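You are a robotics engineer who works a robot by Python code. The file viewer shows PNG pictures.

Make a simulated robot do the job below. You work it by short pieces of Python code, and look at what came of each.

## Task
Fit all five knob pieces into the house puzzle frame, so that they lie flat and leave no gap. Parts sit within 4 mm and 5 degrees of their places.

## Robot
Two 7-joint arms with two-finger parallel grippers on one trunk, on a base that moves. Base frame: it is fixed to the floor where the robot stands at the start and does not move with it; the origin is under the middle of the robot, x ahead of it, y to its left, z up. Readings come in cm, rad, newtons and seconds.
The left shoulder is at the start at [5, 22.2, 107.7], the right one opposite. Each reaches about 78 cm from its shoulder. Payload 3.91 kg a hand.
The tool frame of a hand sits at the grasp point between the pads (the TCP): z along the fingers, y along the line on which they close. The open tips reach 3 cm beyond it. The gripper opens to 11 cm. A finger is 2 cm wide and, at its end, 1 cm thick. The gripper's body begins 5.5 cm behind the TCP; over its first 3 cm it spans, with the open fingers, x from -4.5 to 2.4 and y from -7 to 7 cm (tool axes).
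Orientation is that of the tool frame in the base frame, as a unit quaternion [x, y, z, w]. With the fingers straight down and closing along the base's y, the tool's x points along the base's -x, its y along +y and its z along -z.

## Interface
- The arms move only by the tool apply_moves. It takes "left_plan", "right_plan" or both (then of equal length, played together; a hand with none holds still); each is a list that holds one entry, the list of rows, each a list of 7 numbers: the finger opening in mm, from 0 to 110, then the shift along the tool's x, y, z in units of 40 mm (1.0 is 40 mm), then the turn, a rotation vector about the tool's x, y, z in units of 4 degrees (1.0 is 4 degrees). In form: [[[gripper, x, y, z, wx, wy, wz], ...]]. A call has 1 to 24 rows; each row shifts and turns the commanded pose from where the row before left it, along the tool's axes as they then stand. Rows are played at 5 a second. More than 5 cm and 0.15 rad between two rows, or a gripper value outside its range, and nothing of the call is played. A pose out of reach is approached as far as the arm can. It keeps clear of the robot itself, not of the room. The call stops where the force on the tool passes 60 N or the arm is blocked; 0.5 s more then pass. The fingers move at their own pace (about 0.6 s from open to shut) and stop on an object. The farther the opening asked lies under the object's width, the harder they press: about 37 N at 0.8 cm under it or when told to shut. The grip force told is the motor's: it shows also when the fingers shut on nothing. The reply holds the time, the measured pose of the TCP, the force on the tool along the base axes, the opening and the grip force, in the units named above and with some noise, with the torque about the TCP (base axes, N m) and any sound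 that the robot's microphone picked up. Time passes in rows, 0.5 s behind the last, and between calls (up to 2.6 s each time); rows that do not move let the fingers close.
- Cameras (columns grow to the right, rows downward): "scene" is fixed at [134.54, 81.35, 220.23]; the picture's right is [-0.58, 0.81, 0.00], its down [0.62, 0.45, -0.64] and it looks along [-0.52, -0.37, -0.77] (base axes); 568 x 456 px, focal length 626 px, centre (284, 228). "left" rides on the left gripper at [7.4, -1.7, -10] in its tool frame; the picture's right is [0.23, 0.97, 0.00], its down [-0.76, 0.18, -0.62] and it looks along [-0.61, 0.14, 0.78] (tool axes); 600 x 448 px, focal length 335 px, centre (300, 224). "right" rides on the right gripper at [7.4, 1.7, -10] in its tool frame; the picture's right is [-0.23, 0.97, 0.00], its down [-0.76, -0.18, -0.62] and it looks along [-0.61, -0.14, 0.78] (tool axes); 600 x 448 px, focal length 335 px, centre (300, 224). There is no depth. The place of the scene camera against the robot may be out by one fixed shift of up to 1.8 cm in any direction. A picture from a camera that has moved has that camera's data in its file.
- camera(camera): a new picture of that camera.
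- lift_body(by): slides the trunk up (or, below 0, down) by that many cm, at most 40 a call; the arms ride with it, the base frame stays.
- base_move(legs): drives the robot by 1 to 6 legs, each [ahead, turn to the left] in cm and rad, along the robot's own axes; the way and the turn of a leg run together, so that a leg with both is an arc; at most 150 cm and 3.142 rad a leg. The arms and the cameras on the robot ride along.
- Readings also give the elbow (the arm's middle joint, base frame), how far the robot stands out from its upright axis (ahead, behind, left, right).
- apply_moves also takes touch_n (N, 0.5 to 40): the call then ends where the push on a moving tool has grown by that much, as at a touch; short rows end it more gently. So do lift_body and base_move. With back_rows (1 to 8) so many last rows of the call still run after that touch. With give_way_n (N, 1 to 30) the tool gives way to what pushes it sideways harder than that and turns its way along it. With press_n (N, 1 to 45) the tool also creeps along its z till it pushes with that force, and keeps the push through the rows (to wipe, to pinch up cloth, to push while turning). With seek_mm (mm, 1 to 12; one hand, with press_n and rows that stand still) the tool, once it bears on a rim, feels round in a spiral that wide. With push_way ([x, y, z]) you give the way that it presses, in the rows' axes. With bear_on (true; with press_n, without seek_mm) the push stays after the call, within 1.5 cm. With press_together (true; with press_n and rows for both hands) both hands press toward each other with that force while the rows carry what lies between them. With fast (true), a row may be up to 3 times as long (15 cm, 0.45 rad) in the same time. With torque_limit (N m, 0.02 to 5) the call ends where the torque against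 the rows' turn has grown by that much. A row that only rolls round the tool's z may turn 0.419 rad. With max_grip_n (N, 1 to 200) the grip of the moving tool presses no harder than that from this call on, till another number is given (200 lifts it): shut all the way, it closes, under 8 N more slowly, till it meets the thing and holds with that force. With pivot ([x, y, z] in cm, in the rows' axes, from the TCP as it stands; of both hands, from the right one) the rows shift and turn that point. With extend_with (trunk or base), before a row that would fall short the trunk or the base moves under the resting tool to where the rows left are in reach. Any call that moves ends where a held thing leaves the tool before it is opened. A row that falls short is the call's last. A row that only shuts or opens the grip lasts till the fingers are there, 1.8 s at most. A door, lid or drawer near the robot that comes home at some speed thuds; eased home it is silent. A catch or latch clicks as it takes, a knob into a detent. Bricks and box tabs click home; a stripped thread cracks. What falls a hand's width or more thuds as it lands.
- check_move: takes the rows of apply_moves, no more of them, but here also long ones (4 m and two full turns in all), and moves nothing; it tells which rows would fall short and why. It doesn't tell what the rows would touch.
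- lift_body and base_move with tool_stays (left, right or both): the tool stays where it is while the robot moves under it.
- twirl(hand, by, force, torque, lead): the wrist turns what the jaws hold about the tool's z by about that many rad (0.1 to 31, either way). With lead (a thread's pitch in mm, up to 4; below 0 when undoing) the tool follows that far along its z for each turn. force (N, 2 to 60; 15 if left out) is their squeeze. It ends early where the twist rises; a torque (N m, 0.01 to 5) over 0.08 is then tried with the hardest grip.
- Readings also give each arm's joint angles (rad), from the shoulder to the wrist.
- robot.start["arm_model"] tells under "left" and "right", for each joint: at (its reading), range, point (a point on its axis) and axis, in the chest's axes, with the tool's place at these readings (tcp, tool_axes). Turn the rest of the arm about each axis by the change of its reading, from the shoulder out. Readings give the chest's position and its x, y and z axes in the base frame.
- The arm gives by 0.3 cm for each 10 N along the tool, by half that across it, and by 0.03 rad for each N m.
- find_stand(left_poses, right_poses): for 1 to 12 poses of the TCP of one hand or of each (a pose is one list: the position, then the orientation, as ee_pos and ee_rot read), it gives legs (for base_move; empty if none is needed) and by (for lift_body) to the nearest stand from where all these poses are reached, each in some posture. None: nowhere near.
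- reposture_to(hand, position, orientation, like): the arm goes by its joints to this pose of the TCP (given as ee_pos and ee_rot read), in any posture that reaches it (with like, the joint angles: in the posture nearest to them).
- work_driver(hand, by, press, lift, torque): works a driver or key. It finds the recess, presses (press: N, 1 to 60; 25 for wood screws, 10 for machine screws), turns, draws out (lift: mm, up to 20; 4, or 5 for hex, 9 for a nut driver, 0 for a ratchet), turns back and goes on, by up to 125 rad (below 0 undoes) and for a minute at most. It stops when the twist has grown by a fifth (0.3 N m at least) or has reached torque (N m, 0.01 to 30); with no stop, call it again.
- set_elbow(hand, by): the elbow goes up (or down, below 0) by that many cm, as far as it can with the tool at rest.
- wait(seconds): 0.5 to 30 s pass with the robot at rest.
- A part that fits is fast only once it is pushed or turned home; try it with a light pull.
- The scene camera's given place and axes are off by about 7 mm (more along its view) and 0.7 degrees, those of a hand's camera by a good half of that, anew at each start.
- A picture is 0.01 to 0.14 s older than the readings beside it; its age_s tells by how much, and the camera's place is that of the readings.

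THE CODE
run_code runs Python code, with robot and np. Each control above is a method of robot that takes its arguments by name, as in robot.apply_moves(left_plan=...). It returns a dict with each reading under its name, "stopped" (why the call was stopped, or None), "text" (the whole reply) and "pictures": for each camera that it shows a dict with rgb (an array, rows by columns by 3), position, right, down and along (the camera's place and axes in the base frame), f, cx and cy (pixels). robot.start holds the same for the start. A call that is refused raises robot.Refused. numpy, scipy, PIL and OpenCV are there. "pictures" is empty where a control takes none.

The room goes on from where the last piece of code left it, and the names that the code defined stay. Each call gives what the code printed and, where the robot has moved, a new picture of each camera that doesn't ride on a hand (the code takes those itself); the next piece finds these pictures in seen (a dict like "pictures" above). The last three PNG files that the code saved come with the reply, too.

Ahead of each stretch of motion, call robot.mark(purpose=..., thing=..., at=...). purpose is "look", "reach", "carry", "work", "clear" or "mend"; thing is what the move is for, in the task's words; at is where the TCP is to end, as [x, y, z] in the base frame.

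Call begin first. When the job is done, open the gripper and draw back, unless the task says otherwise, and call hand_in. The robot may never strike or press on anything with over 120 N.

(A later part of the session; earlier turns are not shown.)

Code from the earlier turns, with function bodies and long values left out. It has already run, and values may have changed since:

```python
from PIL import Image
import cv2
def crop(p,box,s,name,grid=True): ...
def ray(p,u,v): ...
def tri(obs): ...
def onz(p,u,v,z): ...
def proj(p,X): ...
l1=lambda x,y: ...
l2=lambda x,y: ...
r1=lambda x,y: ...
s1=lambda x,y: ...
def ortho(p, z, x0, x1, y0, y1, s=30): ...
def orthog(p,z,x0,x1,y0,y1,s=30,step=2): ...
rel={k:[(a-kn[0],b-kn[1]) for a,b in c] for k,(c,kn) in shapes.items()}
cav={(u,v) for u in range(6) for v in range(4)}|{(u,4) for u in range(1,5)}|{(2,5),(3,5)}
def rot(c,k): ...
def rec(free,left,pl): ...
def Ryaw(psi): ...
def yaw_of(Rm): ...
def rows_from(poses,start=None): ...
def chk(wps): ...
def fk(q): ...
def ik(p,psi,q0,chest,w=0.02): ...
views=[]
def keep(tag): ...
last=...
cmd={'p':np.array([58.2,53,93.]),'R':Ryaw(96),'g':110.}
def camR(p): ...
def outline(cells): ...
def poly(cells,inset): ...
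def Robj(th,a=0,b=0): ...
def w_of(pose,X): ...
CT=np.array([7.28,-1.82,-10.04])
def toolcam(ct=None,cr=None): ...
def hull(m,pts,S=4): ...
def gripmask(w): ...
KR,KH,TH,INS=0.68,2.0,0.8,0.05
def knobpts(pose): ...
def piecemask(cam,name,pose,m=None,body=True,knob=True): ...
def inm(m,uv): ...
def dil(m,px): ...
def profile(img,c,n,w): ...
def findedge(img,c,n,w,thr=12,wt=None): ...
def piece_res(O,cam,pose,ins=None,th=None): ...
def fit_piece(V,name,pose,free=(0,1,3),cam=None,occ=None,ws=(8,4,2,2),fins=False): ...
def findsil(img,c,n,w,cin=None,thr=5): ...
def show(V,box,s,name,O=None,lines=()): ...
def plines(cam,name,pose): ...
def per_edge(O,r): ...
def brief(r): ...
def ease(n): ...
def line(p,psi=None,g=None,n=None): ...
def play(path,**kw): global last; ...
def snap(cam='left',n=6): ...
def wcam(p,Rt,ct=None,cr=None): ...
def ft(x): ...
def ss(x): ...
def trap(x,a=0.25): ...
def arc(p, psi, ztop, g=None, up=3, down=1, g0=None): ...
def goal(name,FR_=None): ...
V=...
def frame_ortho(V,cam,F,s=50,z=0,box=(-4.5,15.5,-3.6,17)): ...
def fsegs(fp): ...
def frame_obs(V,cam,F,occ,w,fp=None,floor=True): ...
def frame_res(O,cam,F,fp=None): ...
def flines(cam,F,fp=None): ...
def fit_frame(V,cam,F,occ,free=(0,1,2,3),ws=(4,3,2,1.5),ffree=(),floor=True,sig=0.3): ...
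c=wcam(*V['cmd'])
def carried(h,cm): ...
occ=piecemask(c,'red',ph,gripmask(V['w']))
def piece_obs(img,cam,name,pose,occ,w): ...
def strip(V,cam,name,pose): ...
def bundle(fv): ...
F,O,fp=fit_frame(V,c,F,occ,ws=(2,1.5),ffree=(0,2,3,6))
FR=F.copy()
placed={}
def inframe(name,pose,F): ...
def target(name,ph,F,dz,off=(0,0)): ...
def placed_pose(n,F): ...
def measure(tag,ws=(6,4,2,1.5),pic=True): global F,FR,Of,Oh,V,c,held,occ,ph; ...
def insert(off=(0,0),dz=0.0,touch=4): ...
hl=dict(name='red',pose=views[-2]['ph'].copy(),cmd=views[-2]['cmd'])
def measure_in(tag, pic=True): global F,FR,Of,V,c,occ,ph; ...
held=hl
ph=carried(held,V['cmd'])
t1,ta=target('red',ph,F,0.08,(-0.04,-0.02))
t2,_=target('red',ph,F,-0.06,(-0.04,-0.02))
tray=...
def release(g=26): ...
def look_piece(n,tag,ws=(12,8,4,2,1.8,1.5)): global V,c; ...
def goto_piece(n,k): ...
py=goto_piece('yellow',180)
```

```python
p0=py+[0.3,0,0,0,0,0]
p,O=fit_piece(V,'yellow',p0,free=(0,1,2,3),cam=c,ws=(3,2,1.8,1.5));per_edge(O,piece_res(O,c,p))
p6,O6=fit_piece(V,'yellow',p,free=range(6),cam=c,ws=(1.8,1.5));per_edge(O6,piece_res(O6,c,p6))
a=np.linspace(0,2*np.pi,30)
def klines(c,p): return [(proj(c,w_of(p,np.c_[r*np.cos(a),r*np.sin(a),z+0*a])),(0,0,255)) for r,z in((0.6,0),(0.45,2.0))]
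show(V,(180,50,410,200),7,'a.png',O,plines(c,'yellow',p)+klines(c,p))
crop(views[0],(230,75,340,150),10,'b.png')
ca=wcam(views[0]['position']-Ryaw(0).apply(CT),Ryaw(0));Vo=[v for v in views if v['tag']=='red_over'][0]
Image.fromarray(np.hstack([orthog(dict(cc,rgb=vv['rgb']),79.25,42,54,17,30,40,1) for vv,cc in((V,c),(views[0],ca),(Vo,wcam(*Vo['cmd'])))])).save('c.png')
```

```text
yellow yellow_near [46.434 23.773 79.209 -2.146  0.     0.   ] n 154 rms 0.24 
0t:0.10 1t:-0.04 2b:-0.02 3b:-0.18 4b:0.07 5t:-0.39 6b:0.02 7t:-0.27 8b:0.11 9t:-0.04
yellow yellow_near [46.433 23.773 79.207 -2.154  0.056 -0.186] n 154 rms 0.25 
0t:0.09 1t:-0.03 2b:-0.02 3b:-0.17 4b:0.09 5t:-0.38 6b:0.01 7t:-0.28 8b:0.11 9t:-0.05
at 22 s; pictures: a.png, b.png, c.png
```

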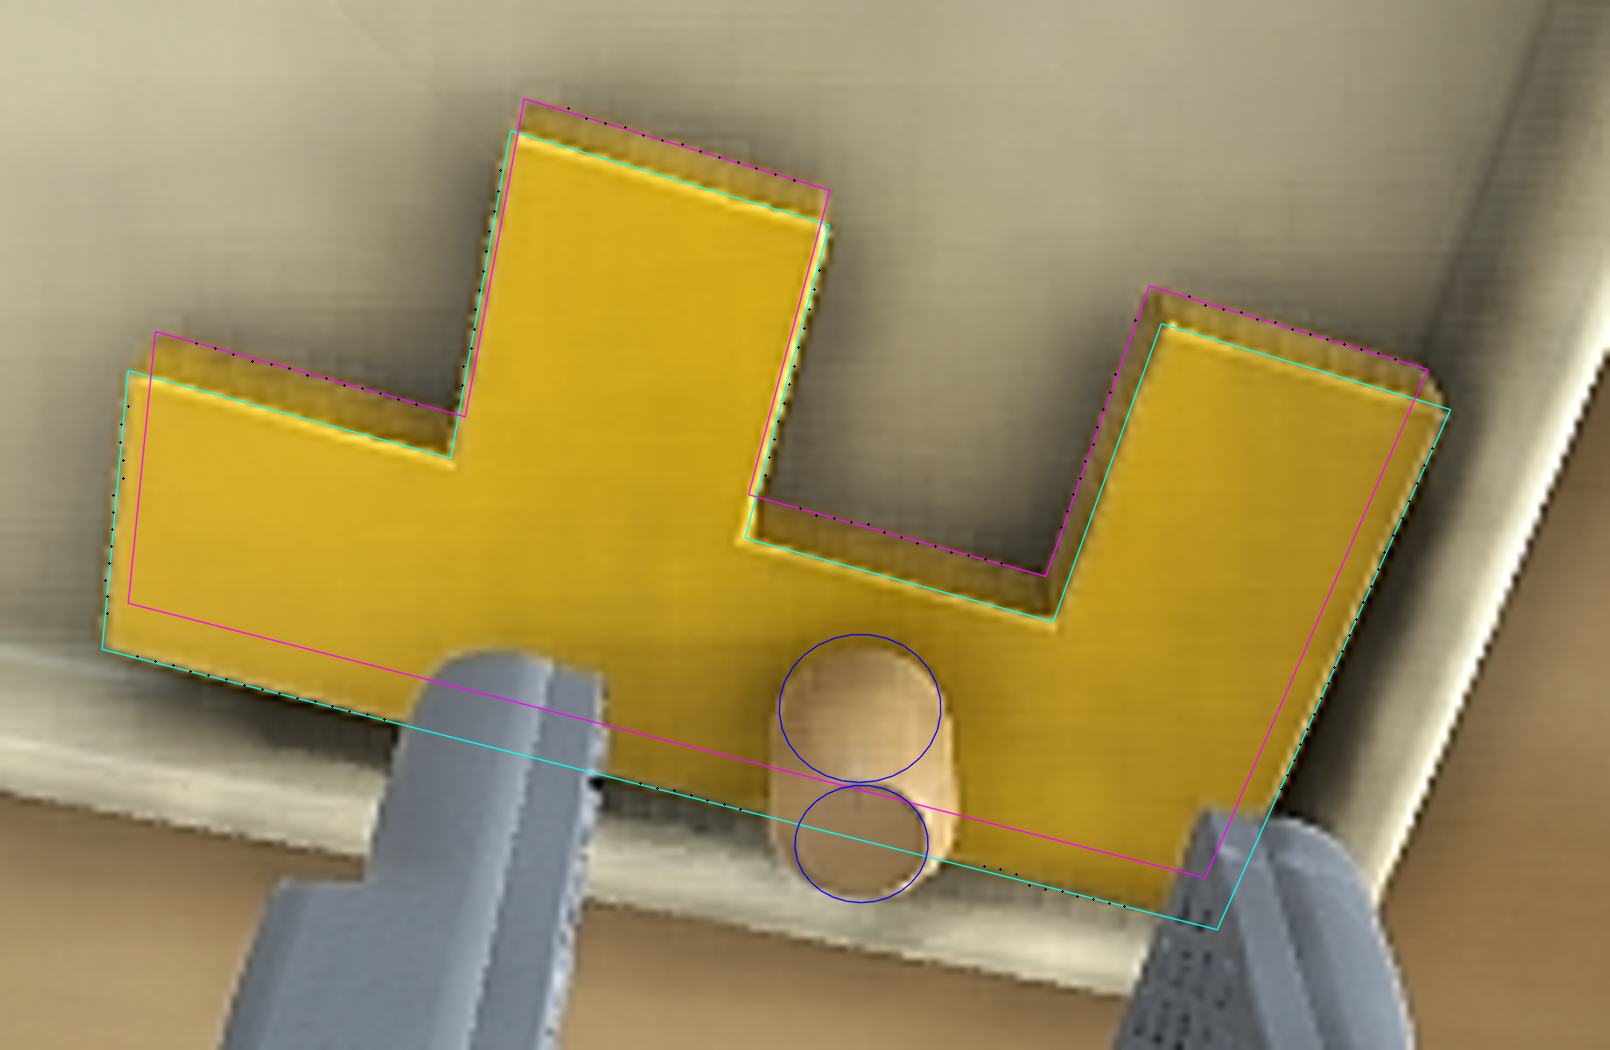

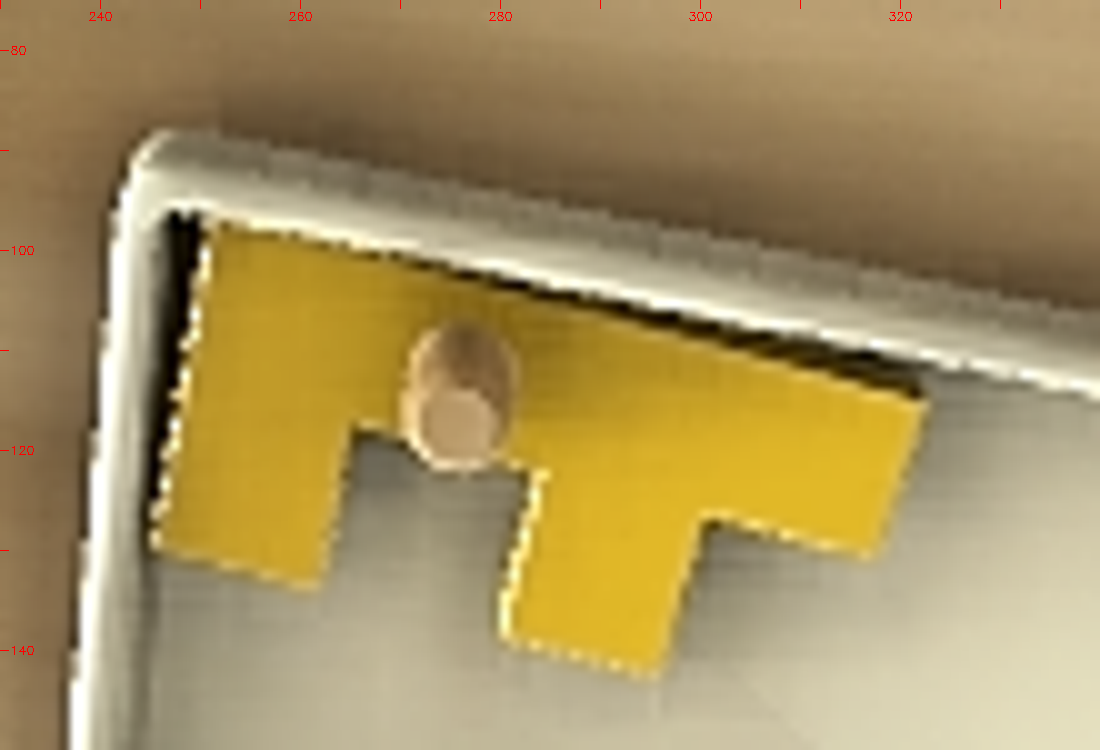

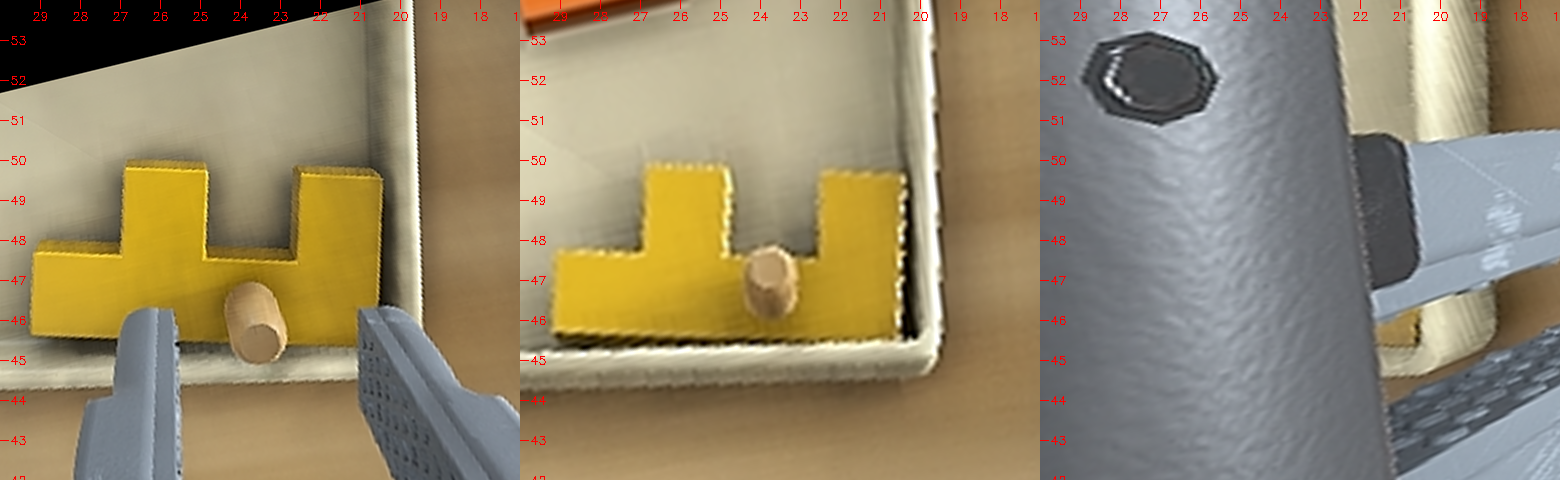

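```python
def grasp(n,p,k,d=(0,0,0)):
    global held,V,c
    tg=np.r_[p[:2],82.55]+d;psi=p[3]+k
    assert abs(p[2]-79.25)<0.25 and np.linalg.norm(tg[:2]-cmd['p'][:2])<0.8 and abs(psi-cmd['psi'])<6
    robot.mark(purpose='reach',thing=n+' knob piece',at=tg.tolist())
    play(line(tg,psi,30,n=4)+[(tg,psi,3)])
    V=keep(n+'_grip');c=wcam(*V['cmd']);Image.fromarray(V['rgb']).save('a.png')
    q,O=fit_piece(V,n,p,free=(0,1,2,3),cam=c,ws=(4,3,2,1.8,1.5));per_edge(O,piece_res(O,c,q))
    show(V,(140,20,470,290),4,'a.png',O,plines(c,n,q));held=dict(name=n,pose=q.copy(),cmd=V['cmd']);print('in tool',cmd['R'].inv().apply(q[:3]-cmd['p']))
grasp('yellow',p,180,(0.12,0,0))
```

```text
t 23.5 stop None pos [46.56, 23.75, 82.59] yaw 178.05 zax [ 0.     0.002 -1.   ] F [0.2, -0.8, 0.7] M [-0.04, 0.0, 0.01] w 1.15 31.1 cmd [46.554 23.773 82.55 ] 177.8541405379637
yellow yellow_grip [46.422 23.795 79.279 -1.796  0.     0.   ] n 147 rms 0.25 
0t:-0.07 1t:0.03 2b:-0.02 3b:-0.14 4b:0.08 5t:-0.62 6b:-0.10 7t:-0.11 8b:0.04 9t:-0.07
in tool [-0.132 -0.017  3.271]
at 24 s; pictures: scene, a.png
```

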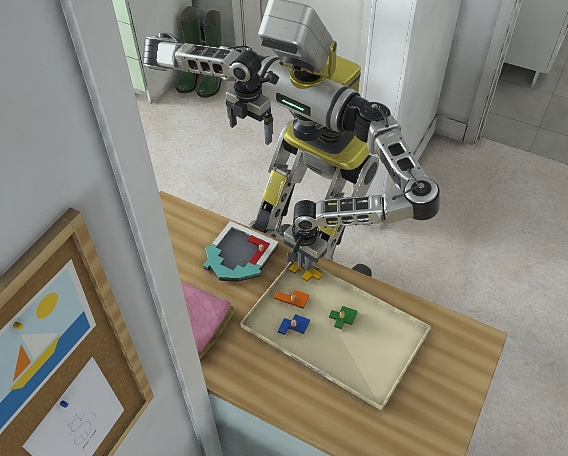

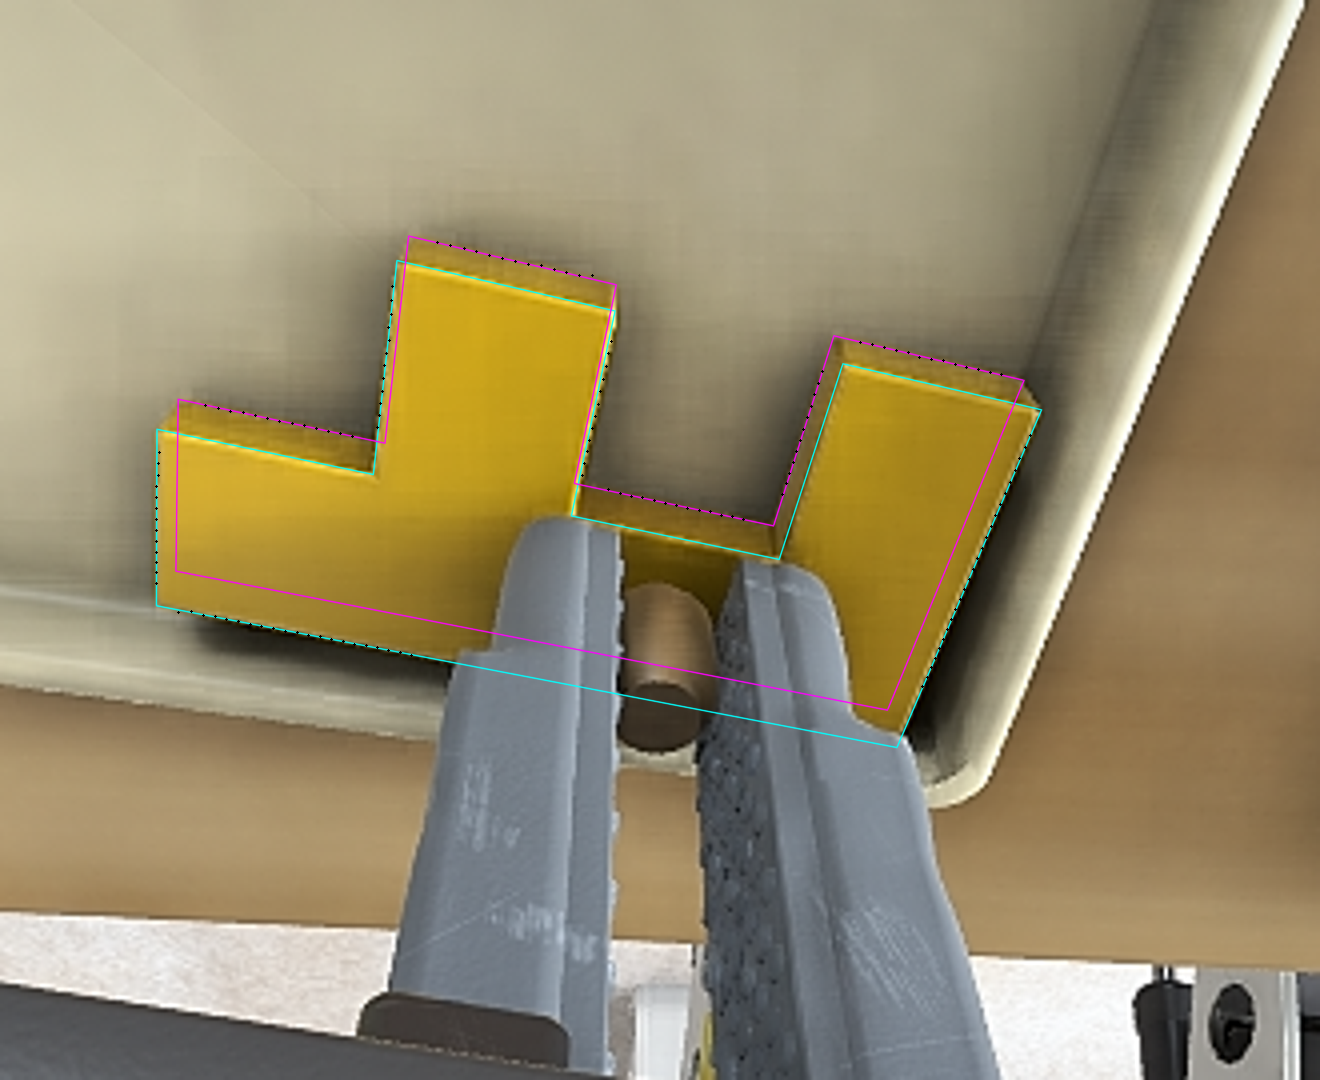

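```python
FR=np.array([46.93,10.4,79.95,6.4,0,0])
def carry(nudge=(0,0,0),dz=2.4):
    n=held['name'];tp,ta=target(n,held['pose'],FR,dz)
    path=arc(tp,ta,87.6,down=3)
    N=len(path);path=[(q+np.array(nudge)*min(1,(i+1)/2)*max(0,min(1,(N-7-i)/4)),a,g) for i,(q,a,g) in enumerate(path)]
    # clearance of the piece over the knobs on the way
    others=[placed_pose(k,FR) for k in placed]+[tray[k] for k in tray if k not in placed and k!=n];worst=9
    pp=[(cmd['p'],cmd['psi'],0)]+path
    for A,B in zip(pp[:-1],pp[1:]):
      for s in np.linspace(0,1,6):
        q=carried(held,(A[0]+(B[0]-A[0])*s,Ryaw(A[1]+(B[1]-A[1])*s)));v=poly(rel[n],INS);vw=w_of(q,np.c_[v,0*v[:,0]])[:,:2].astype(np.float32)
        for o in others:worst=min(worst,max(-cv2.pointPolygonTest(vw,(float(o[0]),float(o[1])),True)-0.65,q[2]-TH-o[2]-KH))
    r=robot.check_move(left_plan=[rows_from([(p_,Ryaw(a),g_) for p_,a,g_ in path])]);print(N,tp,ta,'clear',worst,r['text']);assert 'fall short' not in r['text'] and worst>0.3
    robot.mark(purpose='carry',thing=n+' knob piece',at=tp.tolist());play(path)
carry((0.3,0.1,0));measure('yellow_over')
```

```text
20 [51.545  8.571 85.621] 96.05029635053229 clear 0.4899699356820896 every row is in reach
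t 27.8 stop None pos [51.59, 8.59, 85.54] yaw 96.16 zax [ 0.001 -0.001 -1.   ] F [0.1, 0.2, -0.4] M [0.0, -0.04, 0.0] w 1.15 30.5 cmd [51.545  8.571 85.621] 96.05029635053229
yellow yellow_over [ 51.556   8.698  82.345 -83.644   0.      0.   ] n 148 rms 0.23 
0t:-0.01 1t:0.13 2b:-0.09 3b:0.01 4b:0.06 5t:-0.70 6b:-0.08 7t:0.08 8b:0.10 9t:-0.16
frame yellow_over [46.911 10.429 79.939  6.555  0.     0.   ] n 266 rms 0.14 
0t:0.02 6t:-0.03 7t:-0.77 8t:0.17 12b:0.04 18b:-0.16 19b:-0.28 24t:-0.02 25t:-0.07 26t:-0.01 28t:-0.17 29t:-0.01 34t:0.04
OFFSET u,v,z,deg [ 0.05   0.016  2.406 -0.199]
at 28 s; pictures: scene, a.png
```

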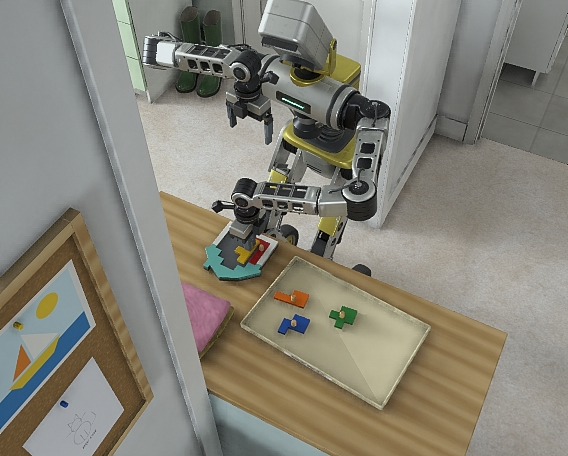

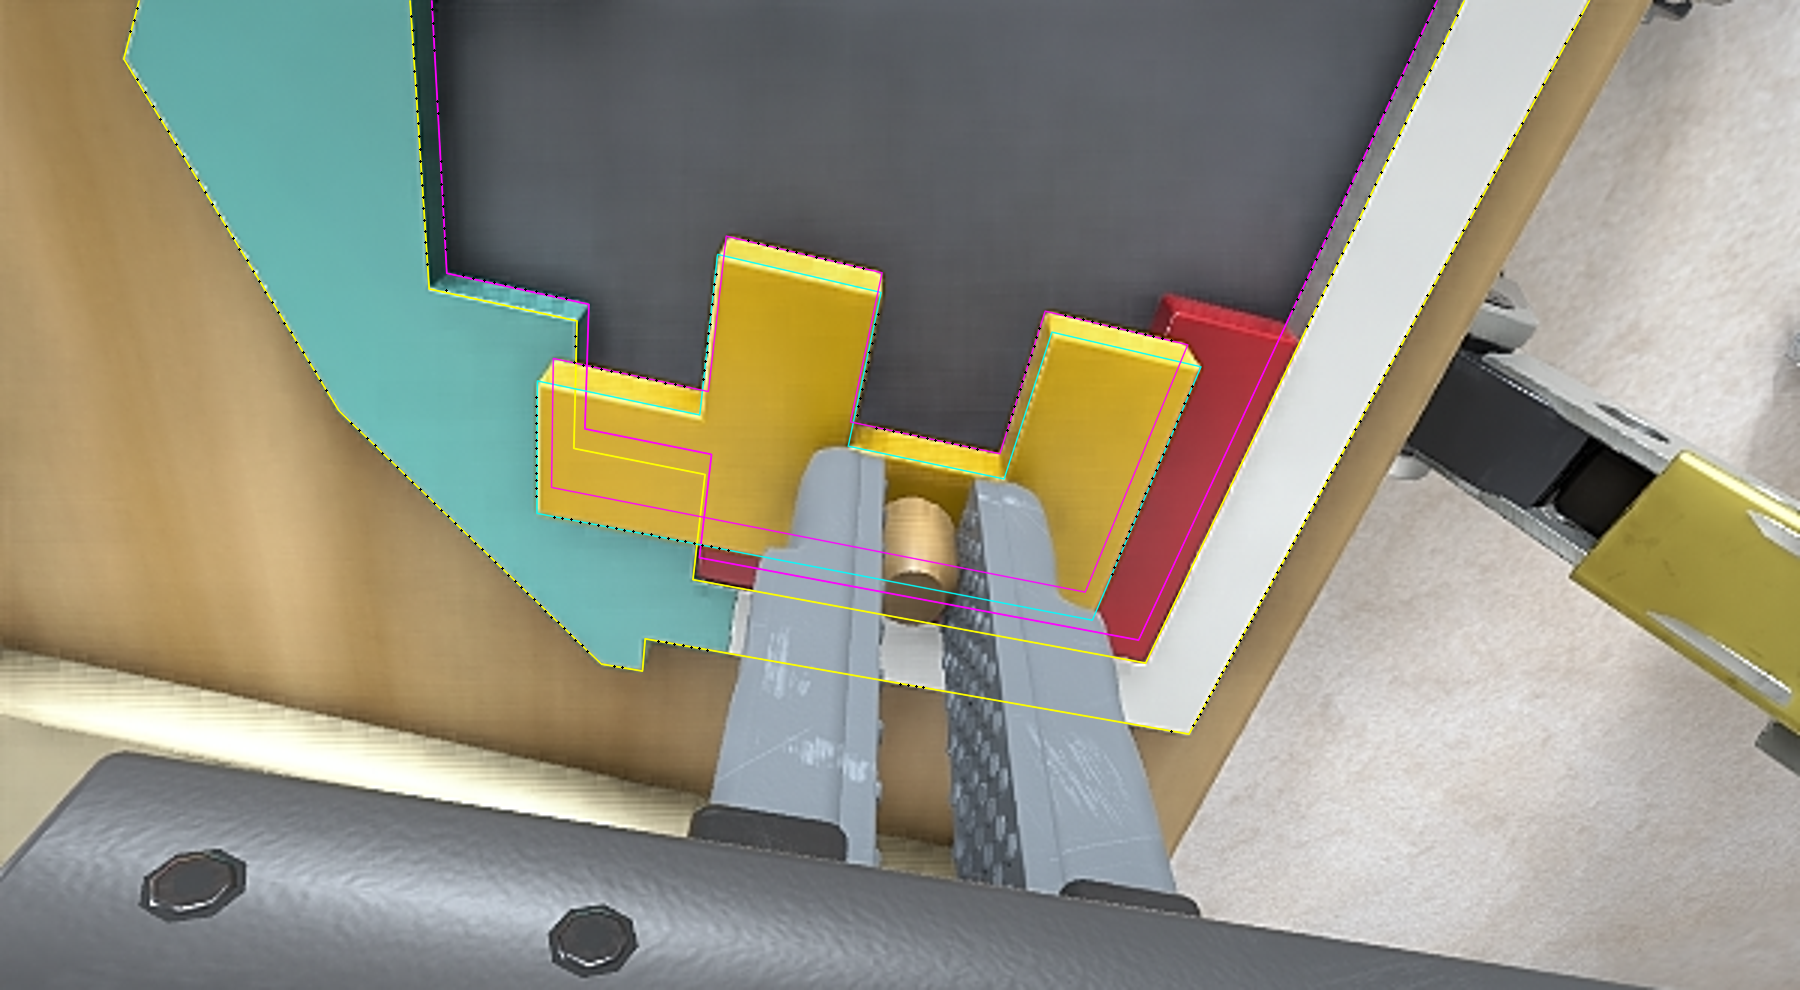

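```python
def lower(off=(0,0)):
    n=held['name'];tp,ta=target(n,ph,F,1.1,off)
    robot.mark(purpose='carry',thing=n+' knob piece',at=tp.tolist())
    play(line(tp,ta,n=3));measure(n+'_low')
lower((0.04,-0.02))
```

```text
t 28.7 stop None pos [51.55, 8.66, 84.26] yaw 96.16 zax [-0.001 -0.001 -1.   ] F [0.2, 0.3, 0.1] M [0.03, 0.01, -0.02] w 1.15 31.0 cmd [51.508  8.577 84.315] 96.24949390092617
yellow yellow_low [ 51.518   8.704  81.039 -83.446   0.      0.   ] n 148 rms 0.23 
0t:-0.02 1t:0.13 2b:-0.10 3b:-0.02 4b:0.02 5t:-0.68 6b:-0.07 7t:0.06 8b:0.08 9t:-0.14
frame yellow_low [46.925 10.379 79.9    6.736  0.     0.   ] n 255 rms 0.15 
0t:0.03 6t:-0.07 7t:-0.72 12b:0.03 18b:-0.29 19b:-0.29 20b:-0.35 24t:-0.03 25t:-0.08 26t:-0.10 28t:-0.17 29t:0.01 34t:-0.05
OFFSET u,v,z,deg [ 0.003 -0.035  1.138 -0.182]
at 29 s; pictures: scene, a.png
```

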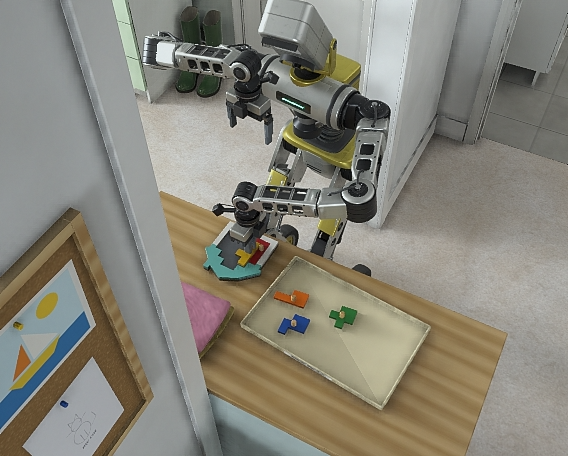

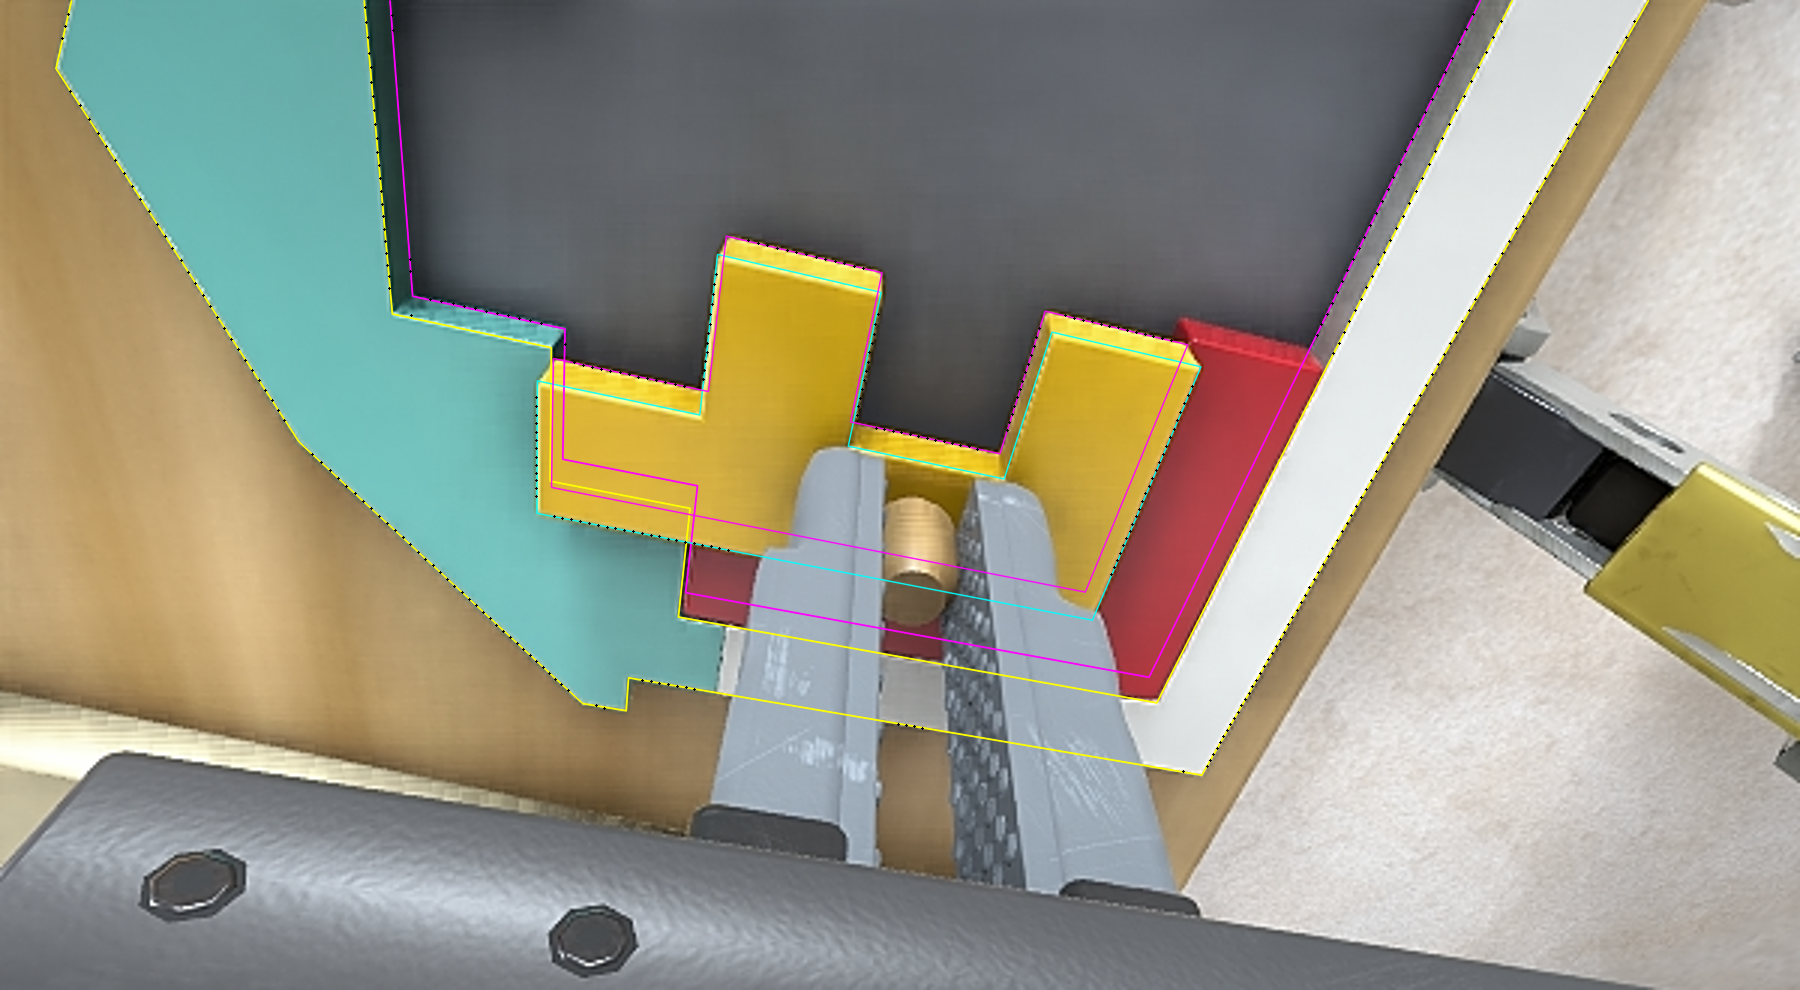

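```python
insert((0.005,-0.02),dz=-0.1)
if not last['stopped']: measure_in('yellow_in')
```

```text
t: 30.7
left_ee_pos: [51.48, 8.46, 83.29]
left_ee_rot: [0.747, -0.665, -0.001, 0.0]
left_force: [0.2, -0.5, 0.0]
left_moment: [-0.01, -0.02, -0.02]
left_width: 1.15
left_grip_force: 30.9
left_joint angles: [1.548, 0.489, -1.717, 1.693, -1.609, 1.417, -0.246]
left_elbow: [39.49, 34.42, 106.75]
right_ee_pos: [34.59, -2.82, 109.19]
right_ee_rot: [0.0, 1.0, 0.001, 0.0]
right_force: [-0.6, -0.1, 0.4]
right_moment: [0.0, 0.02, 0.0]
right_width: 11.0
right_grip_force: 0.1
right_joint angles: [2.098, 0.365, -1.344, 1.962, -0.948, 1.733, -1.433]
right_elbow: [36.78, -31.04, 122.67]
left joints allow a turn about the tool's z of: [2.618, -3.142]
trunk travel left (down, up): [-31.9, 16.3]
robot x, y, heading: [7.66, 0.06, 0.002]
stands out: [50.0, 29.3, 40.6, 36.9]
chest position: [7.53, -0.07, 107.64]
chest axes: [[1.0, 0.0, 0.0], [0.0, 1.0, 0.0], [0.0, 0.0, 1.0]]
stopped in row 6 (left hand): the force on the tool changed by as much as was asked; the commanded pose now lies on the row's line, as far along as the tool got
t 30.7 stop stopped in row 6 (left hand): the force on the tool changed by as much as was asked; the commanded pose now lies on the row's line, as far along as the tool got pos [51.48, 8.46, 83.29] yaw 96.65 zax [-0.001  0.001 -1.   ] F [0.2, -0.5, 0.0] M [-0.01, -0.02, -0.02] w 1.15 30.9 cmd [51.524  8.576 83.076] 96.43177540531089
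at 31 s; pictures: scene
```

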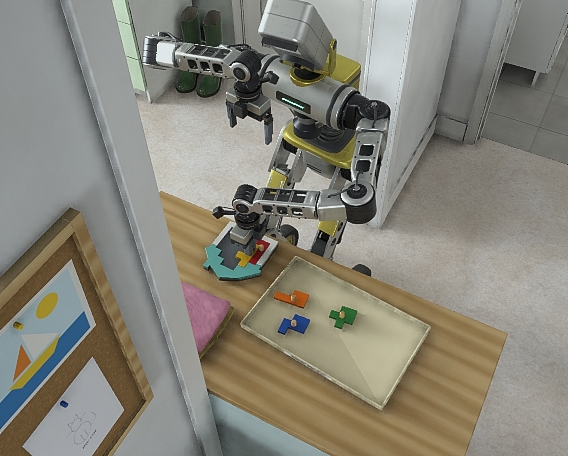

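```python
cmd['p'][2]=83.27;measure_in('yellow_in')
```

```text
frame yellow_in [46.924 10.46  79.904  6.453  0.     0.   ] n 262 rms 0.17 
OFFSET u,v,z,deg [ 0.064 -0.017  0.09   0.283]
at 31 s; pictures: a.png
```

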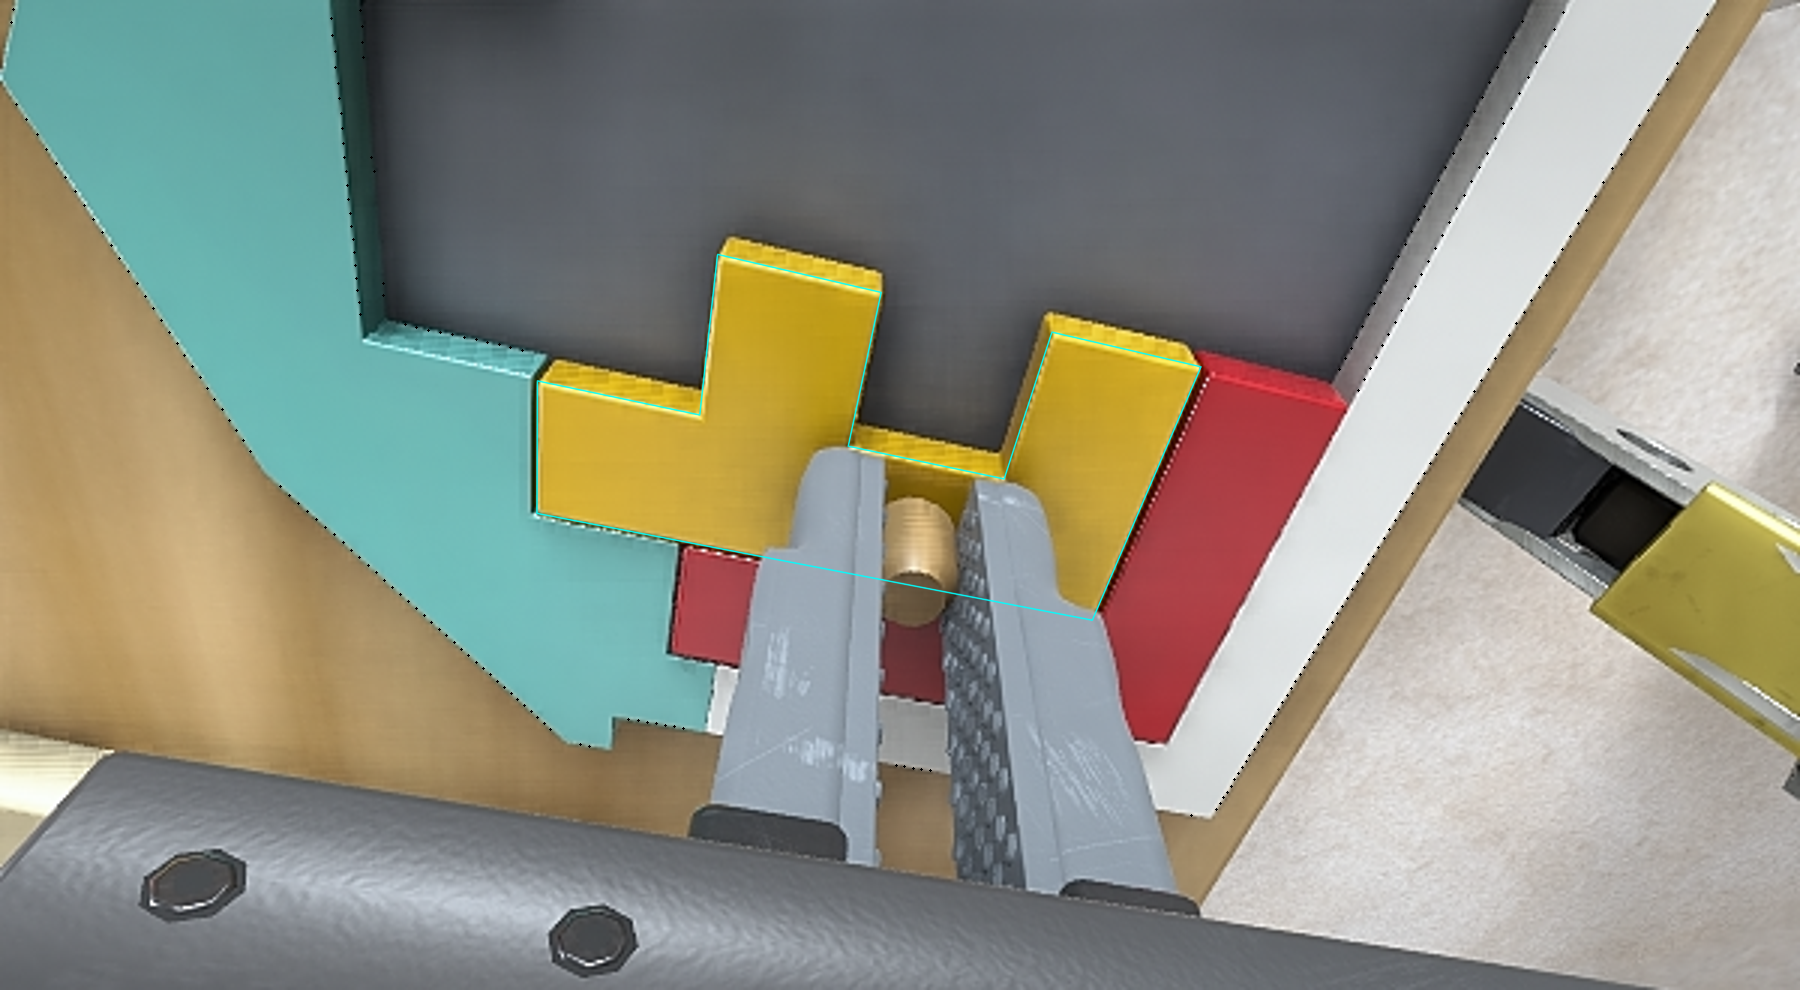

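```python
t1,ta=target('yellow',ph,F,0.04,(-0.02,-0.02))
robot.mark(purpose='carry',thing='yellow knob piece',at=t1.tolist())
play([(t1,ta,3),(t1,ta,3),(t1,ta,26)])
def check_placed(tag,names):
    # fit released pieces by their free edges, with the frame's height
    global V,c,F,FR
    V=keep(tag);c=wcam(*V['cmd']);occ=gripmask(V['w'])
    for k in placed:piecemask(c,k,placed_pose(k,FR),occ)
    F,Of,_=fit_frame(V,c,FR,occ,ws=(6,4,2,1.5));FR=F.copy();Os=[Of]
    for n in names:
        oc=gripmask(V['w'])
        for k in placed:
            if k!=n:piecemask(c,k,placed_pose(k,F),oc)
        hole=np.ones_like(oc);v=poly(cav,0.1);cv2.fillPoly(hole,[np.round(proj(c,w_of(F,np.c_[v,0*v[:,0]]))*4-.5).astype(np.int32)],0)
        q=placed_pose(n,F);q[2]=F[2]+0.03
        q,O=fit_piece(V,n,q,cam=c,occ=oc|hole,ws=(3,1.8,1.5));placed[n]=inframe(n,q,F);print(n,'placed',placed[n]);Os.append(O)
    show(V,(0,0,600,330),3,'b.png',np.concatenate(Os))
placed['yellow']=np.array([0,-0.02,0.04,0]);check_placed('yellow_rel',['yellow'])
def look_piece(n,tag):
    global V,c
    V=keep(tag);c=wcam(*V['cmd']);Image.fromarray(V['rgb']).save('a.png');best=None
    for d in [(0,0),(.3,0),(-.3,0),(0,.3),(0,-.3)]:
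        try:
            p,O=fit_piece(V,n,tray[n]+[*d,0,0,0,0],free=(0,1,3),cam=c,ws=(6,3,2));p,O=fit_piece(V,n,p,free=(0,1,2,3),cam=c,ws=(1.8,1.5))
        except Exception as e: continue
        sc=(np.abs(piece_res(O,c,p))<0.4).sum()
        if best is None or sc>best[0]:best=(sc,p,O)
    sc,p,O=best;print('BEST',sc,len(O),p);per_edge(O,piece_res(O,c,p))
    show(V,(0,0,600,330),3,'a.png',O,plines(c,n,p));return p
pg=goto_piece('green',90)
```

```text
t 31.5 stop None pos [51.57, 8.54, 83.29] yaw 96.32 zax [ 0.  0. -1.] F [-0.5, 0.3, -1.3] M [-0.01, 0.0, 0.03] w 2.66 0.0 cmd [51.511  8.659 83.22 ] 96.14887559456379
frame yellow_rel [46.969 10.464 79.852  6.474  0.     0.   ] n 263 rms 0.18 
yellow yellow_rel [ 51.498   8.807  79.882 -83.634   0.      0.   ] n 89 rms 0.26 
yellow placed [-0.043 -0.088  0.03  -0.108]
14 every row is in reach
t 34.6 stop None pos [54.36, 41.02, 85.4] yaw 103.65 zax [-0.002 -0.003 -1.   ] F [1.0, 1.0, -0.2] M [0.02, 0.0, 0.04] w 3.56 0.0 cmd [54.3 41.1 85.3] 103.8
green green_near [54.106 40.831 79.25  14.226  0.     0.   ] n 123 rms 0.52 
green green_near [54.103 40.871 79.156 14.123  0.     0.   ] n 116 rms 0.44 
numpy/_core/fromnumeric.py:3860: RuntimeWarning: Mean of empty slice.
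  return _methods._mean(a, axis=axis, dtype=dtype,
numpy/_core/_methods.py:136: RuntimeWarning: invalid value encountered in divide
  ret = um.true_divide(
green green_near [54.106 40.831 79.25  14.226  0.     0.   ] n 123 rms 0.52 
green green_near [54.103 40.871 79.156 14.122  0.     0.   ] n 116 rms 0.44 
green green_near [-4329.698 17035.568    79.25    192.979     0.        0.   ] n 52 rms 0.70 
green green_near [54.106 40.832 79.25  14.223  0.     0.   ] n 123 rms 0.52 
green green_near [54.103 40.87  79.157 14.138  0.     0.   ] n 116 rms 0.44 
BEST 78 116 [54.103 40.87  79.157 14.138  0.     0.   ]
0t:0.38 1b:-0.03 2t:0.38 3b:-0.21 4b:0.75 5b:-0.17 6t:0.14 7t:0.49 8b:0.68 9t:-0.27
at 35 s; pictures: scene, b.png, a.png
```

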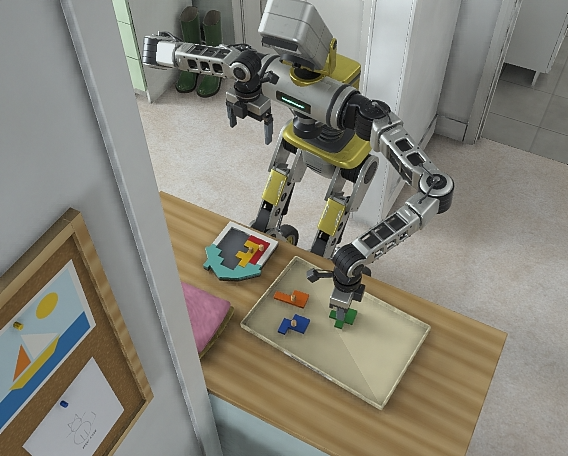

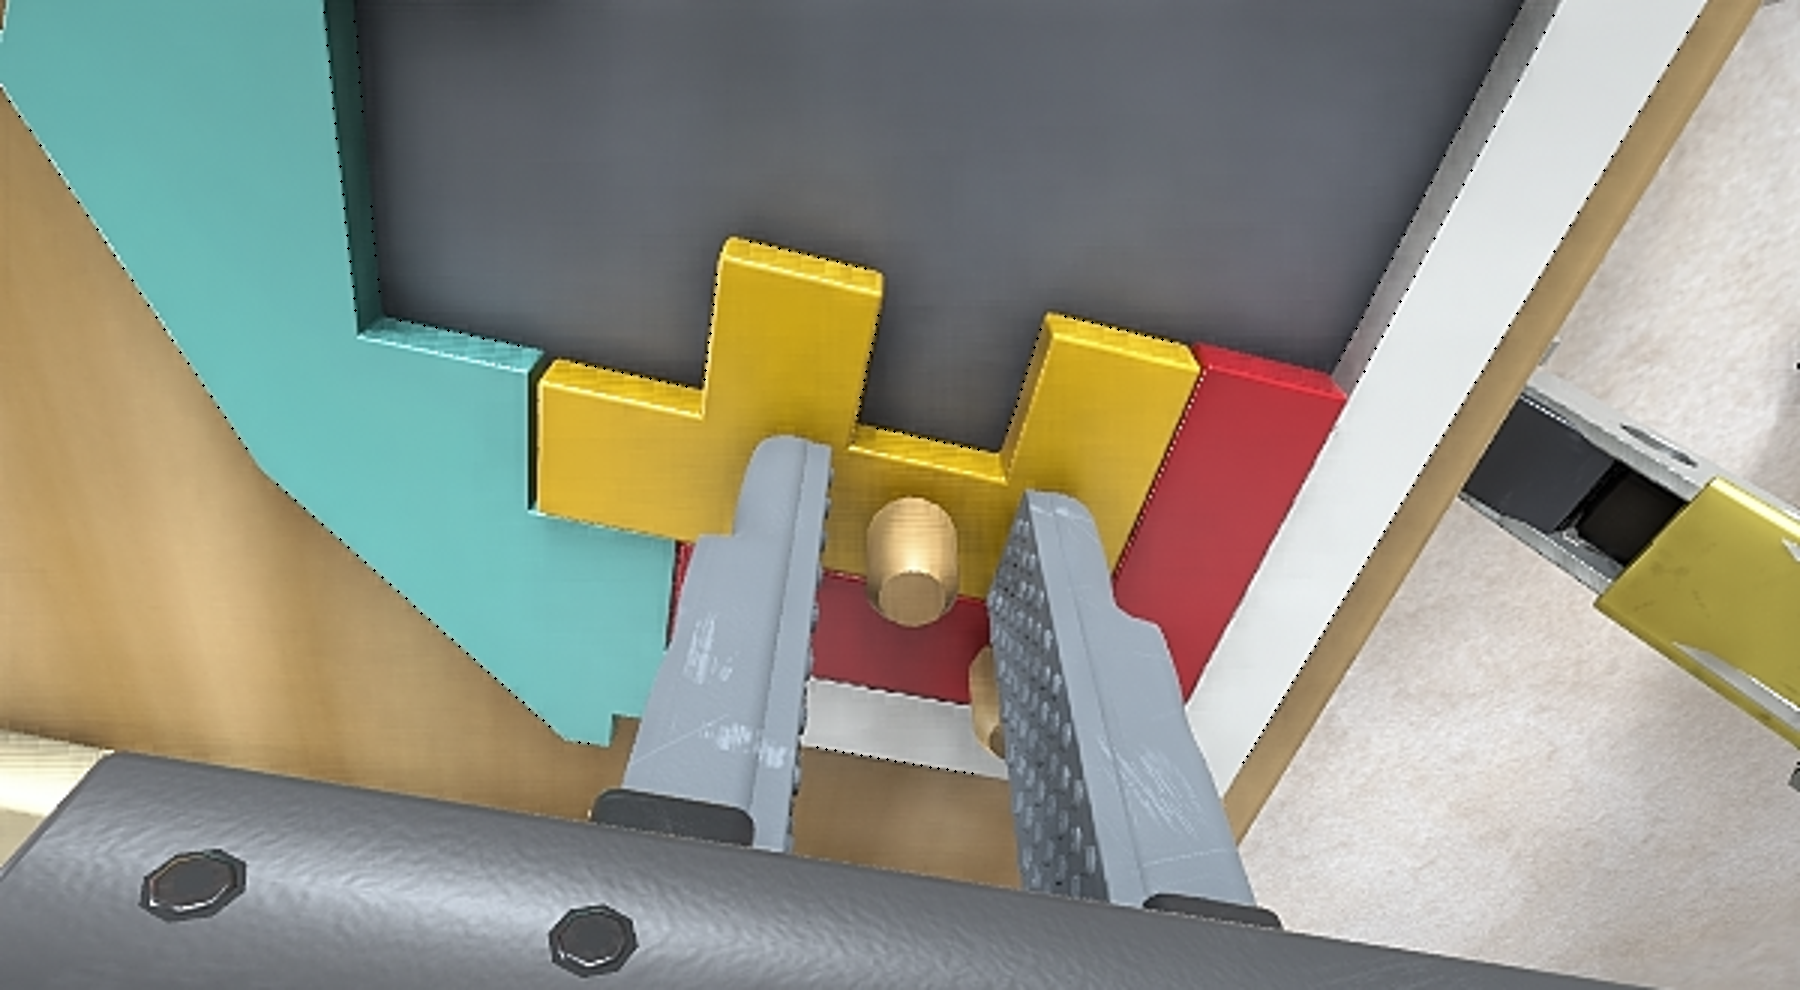

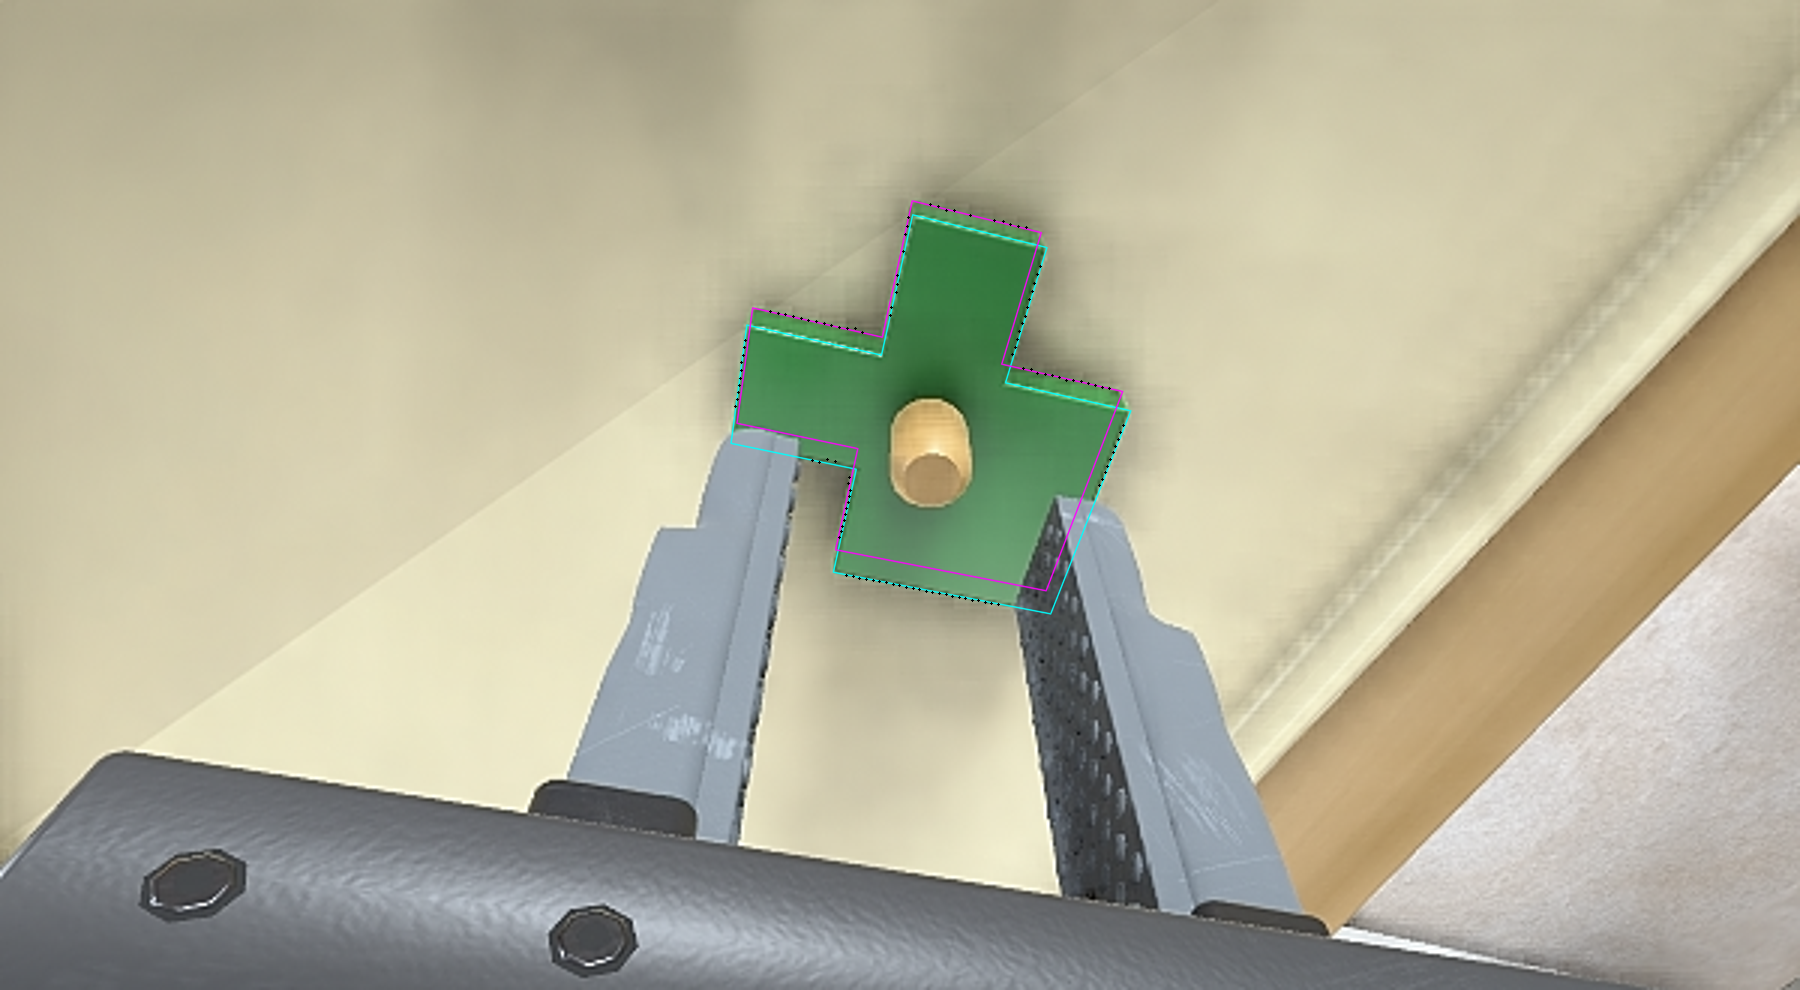

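```python
import warnings;warnings.filterwarnings('ignore')
pg,O=fit_piece(V,'green',pg,free=(0,1,2,3),cam=c,ws=(1.5,),fins=True)
grasp('green',pg,90)
q,O=fit_piece(V,'green',held['pose'],free=(0,1,2,3),cam=c,ws=(1.5,),fins=True)
```

```text
green green_near [54.138 40.803 79.307 14.073  0.     0.   ] n 115 rms 0.38 ins 0.077
t 36.2 stop None pos [54.24, 40.73, 82.62] yaw 104.22 zax [-0.004 -0.002 -1.   ] F [-0.4, 0.6, 1.0] M [0.0, 0.02, -0.02] w 1.16 31.5 cmd [54.138 40.803 82.55 ] 104.07347677012183
green green_grip [54.123 40.928 79.154 13.834  0.     0.   ] n 92 rms 0.52 
0t:0.22 1b:0.05 2t:0.20 3b:-0.25 4b:1.14 5b:0.10 6t:-0.02 7t:-0.30 9t:-0.44
in tool [-0.125 -0.016  3.396]
green green_grip [54.16  40.843 79.306 13.674  0.     0.   ] n 92 rms 0.39 ins 0.085
at 36 s; pictures: scene, a.png
```

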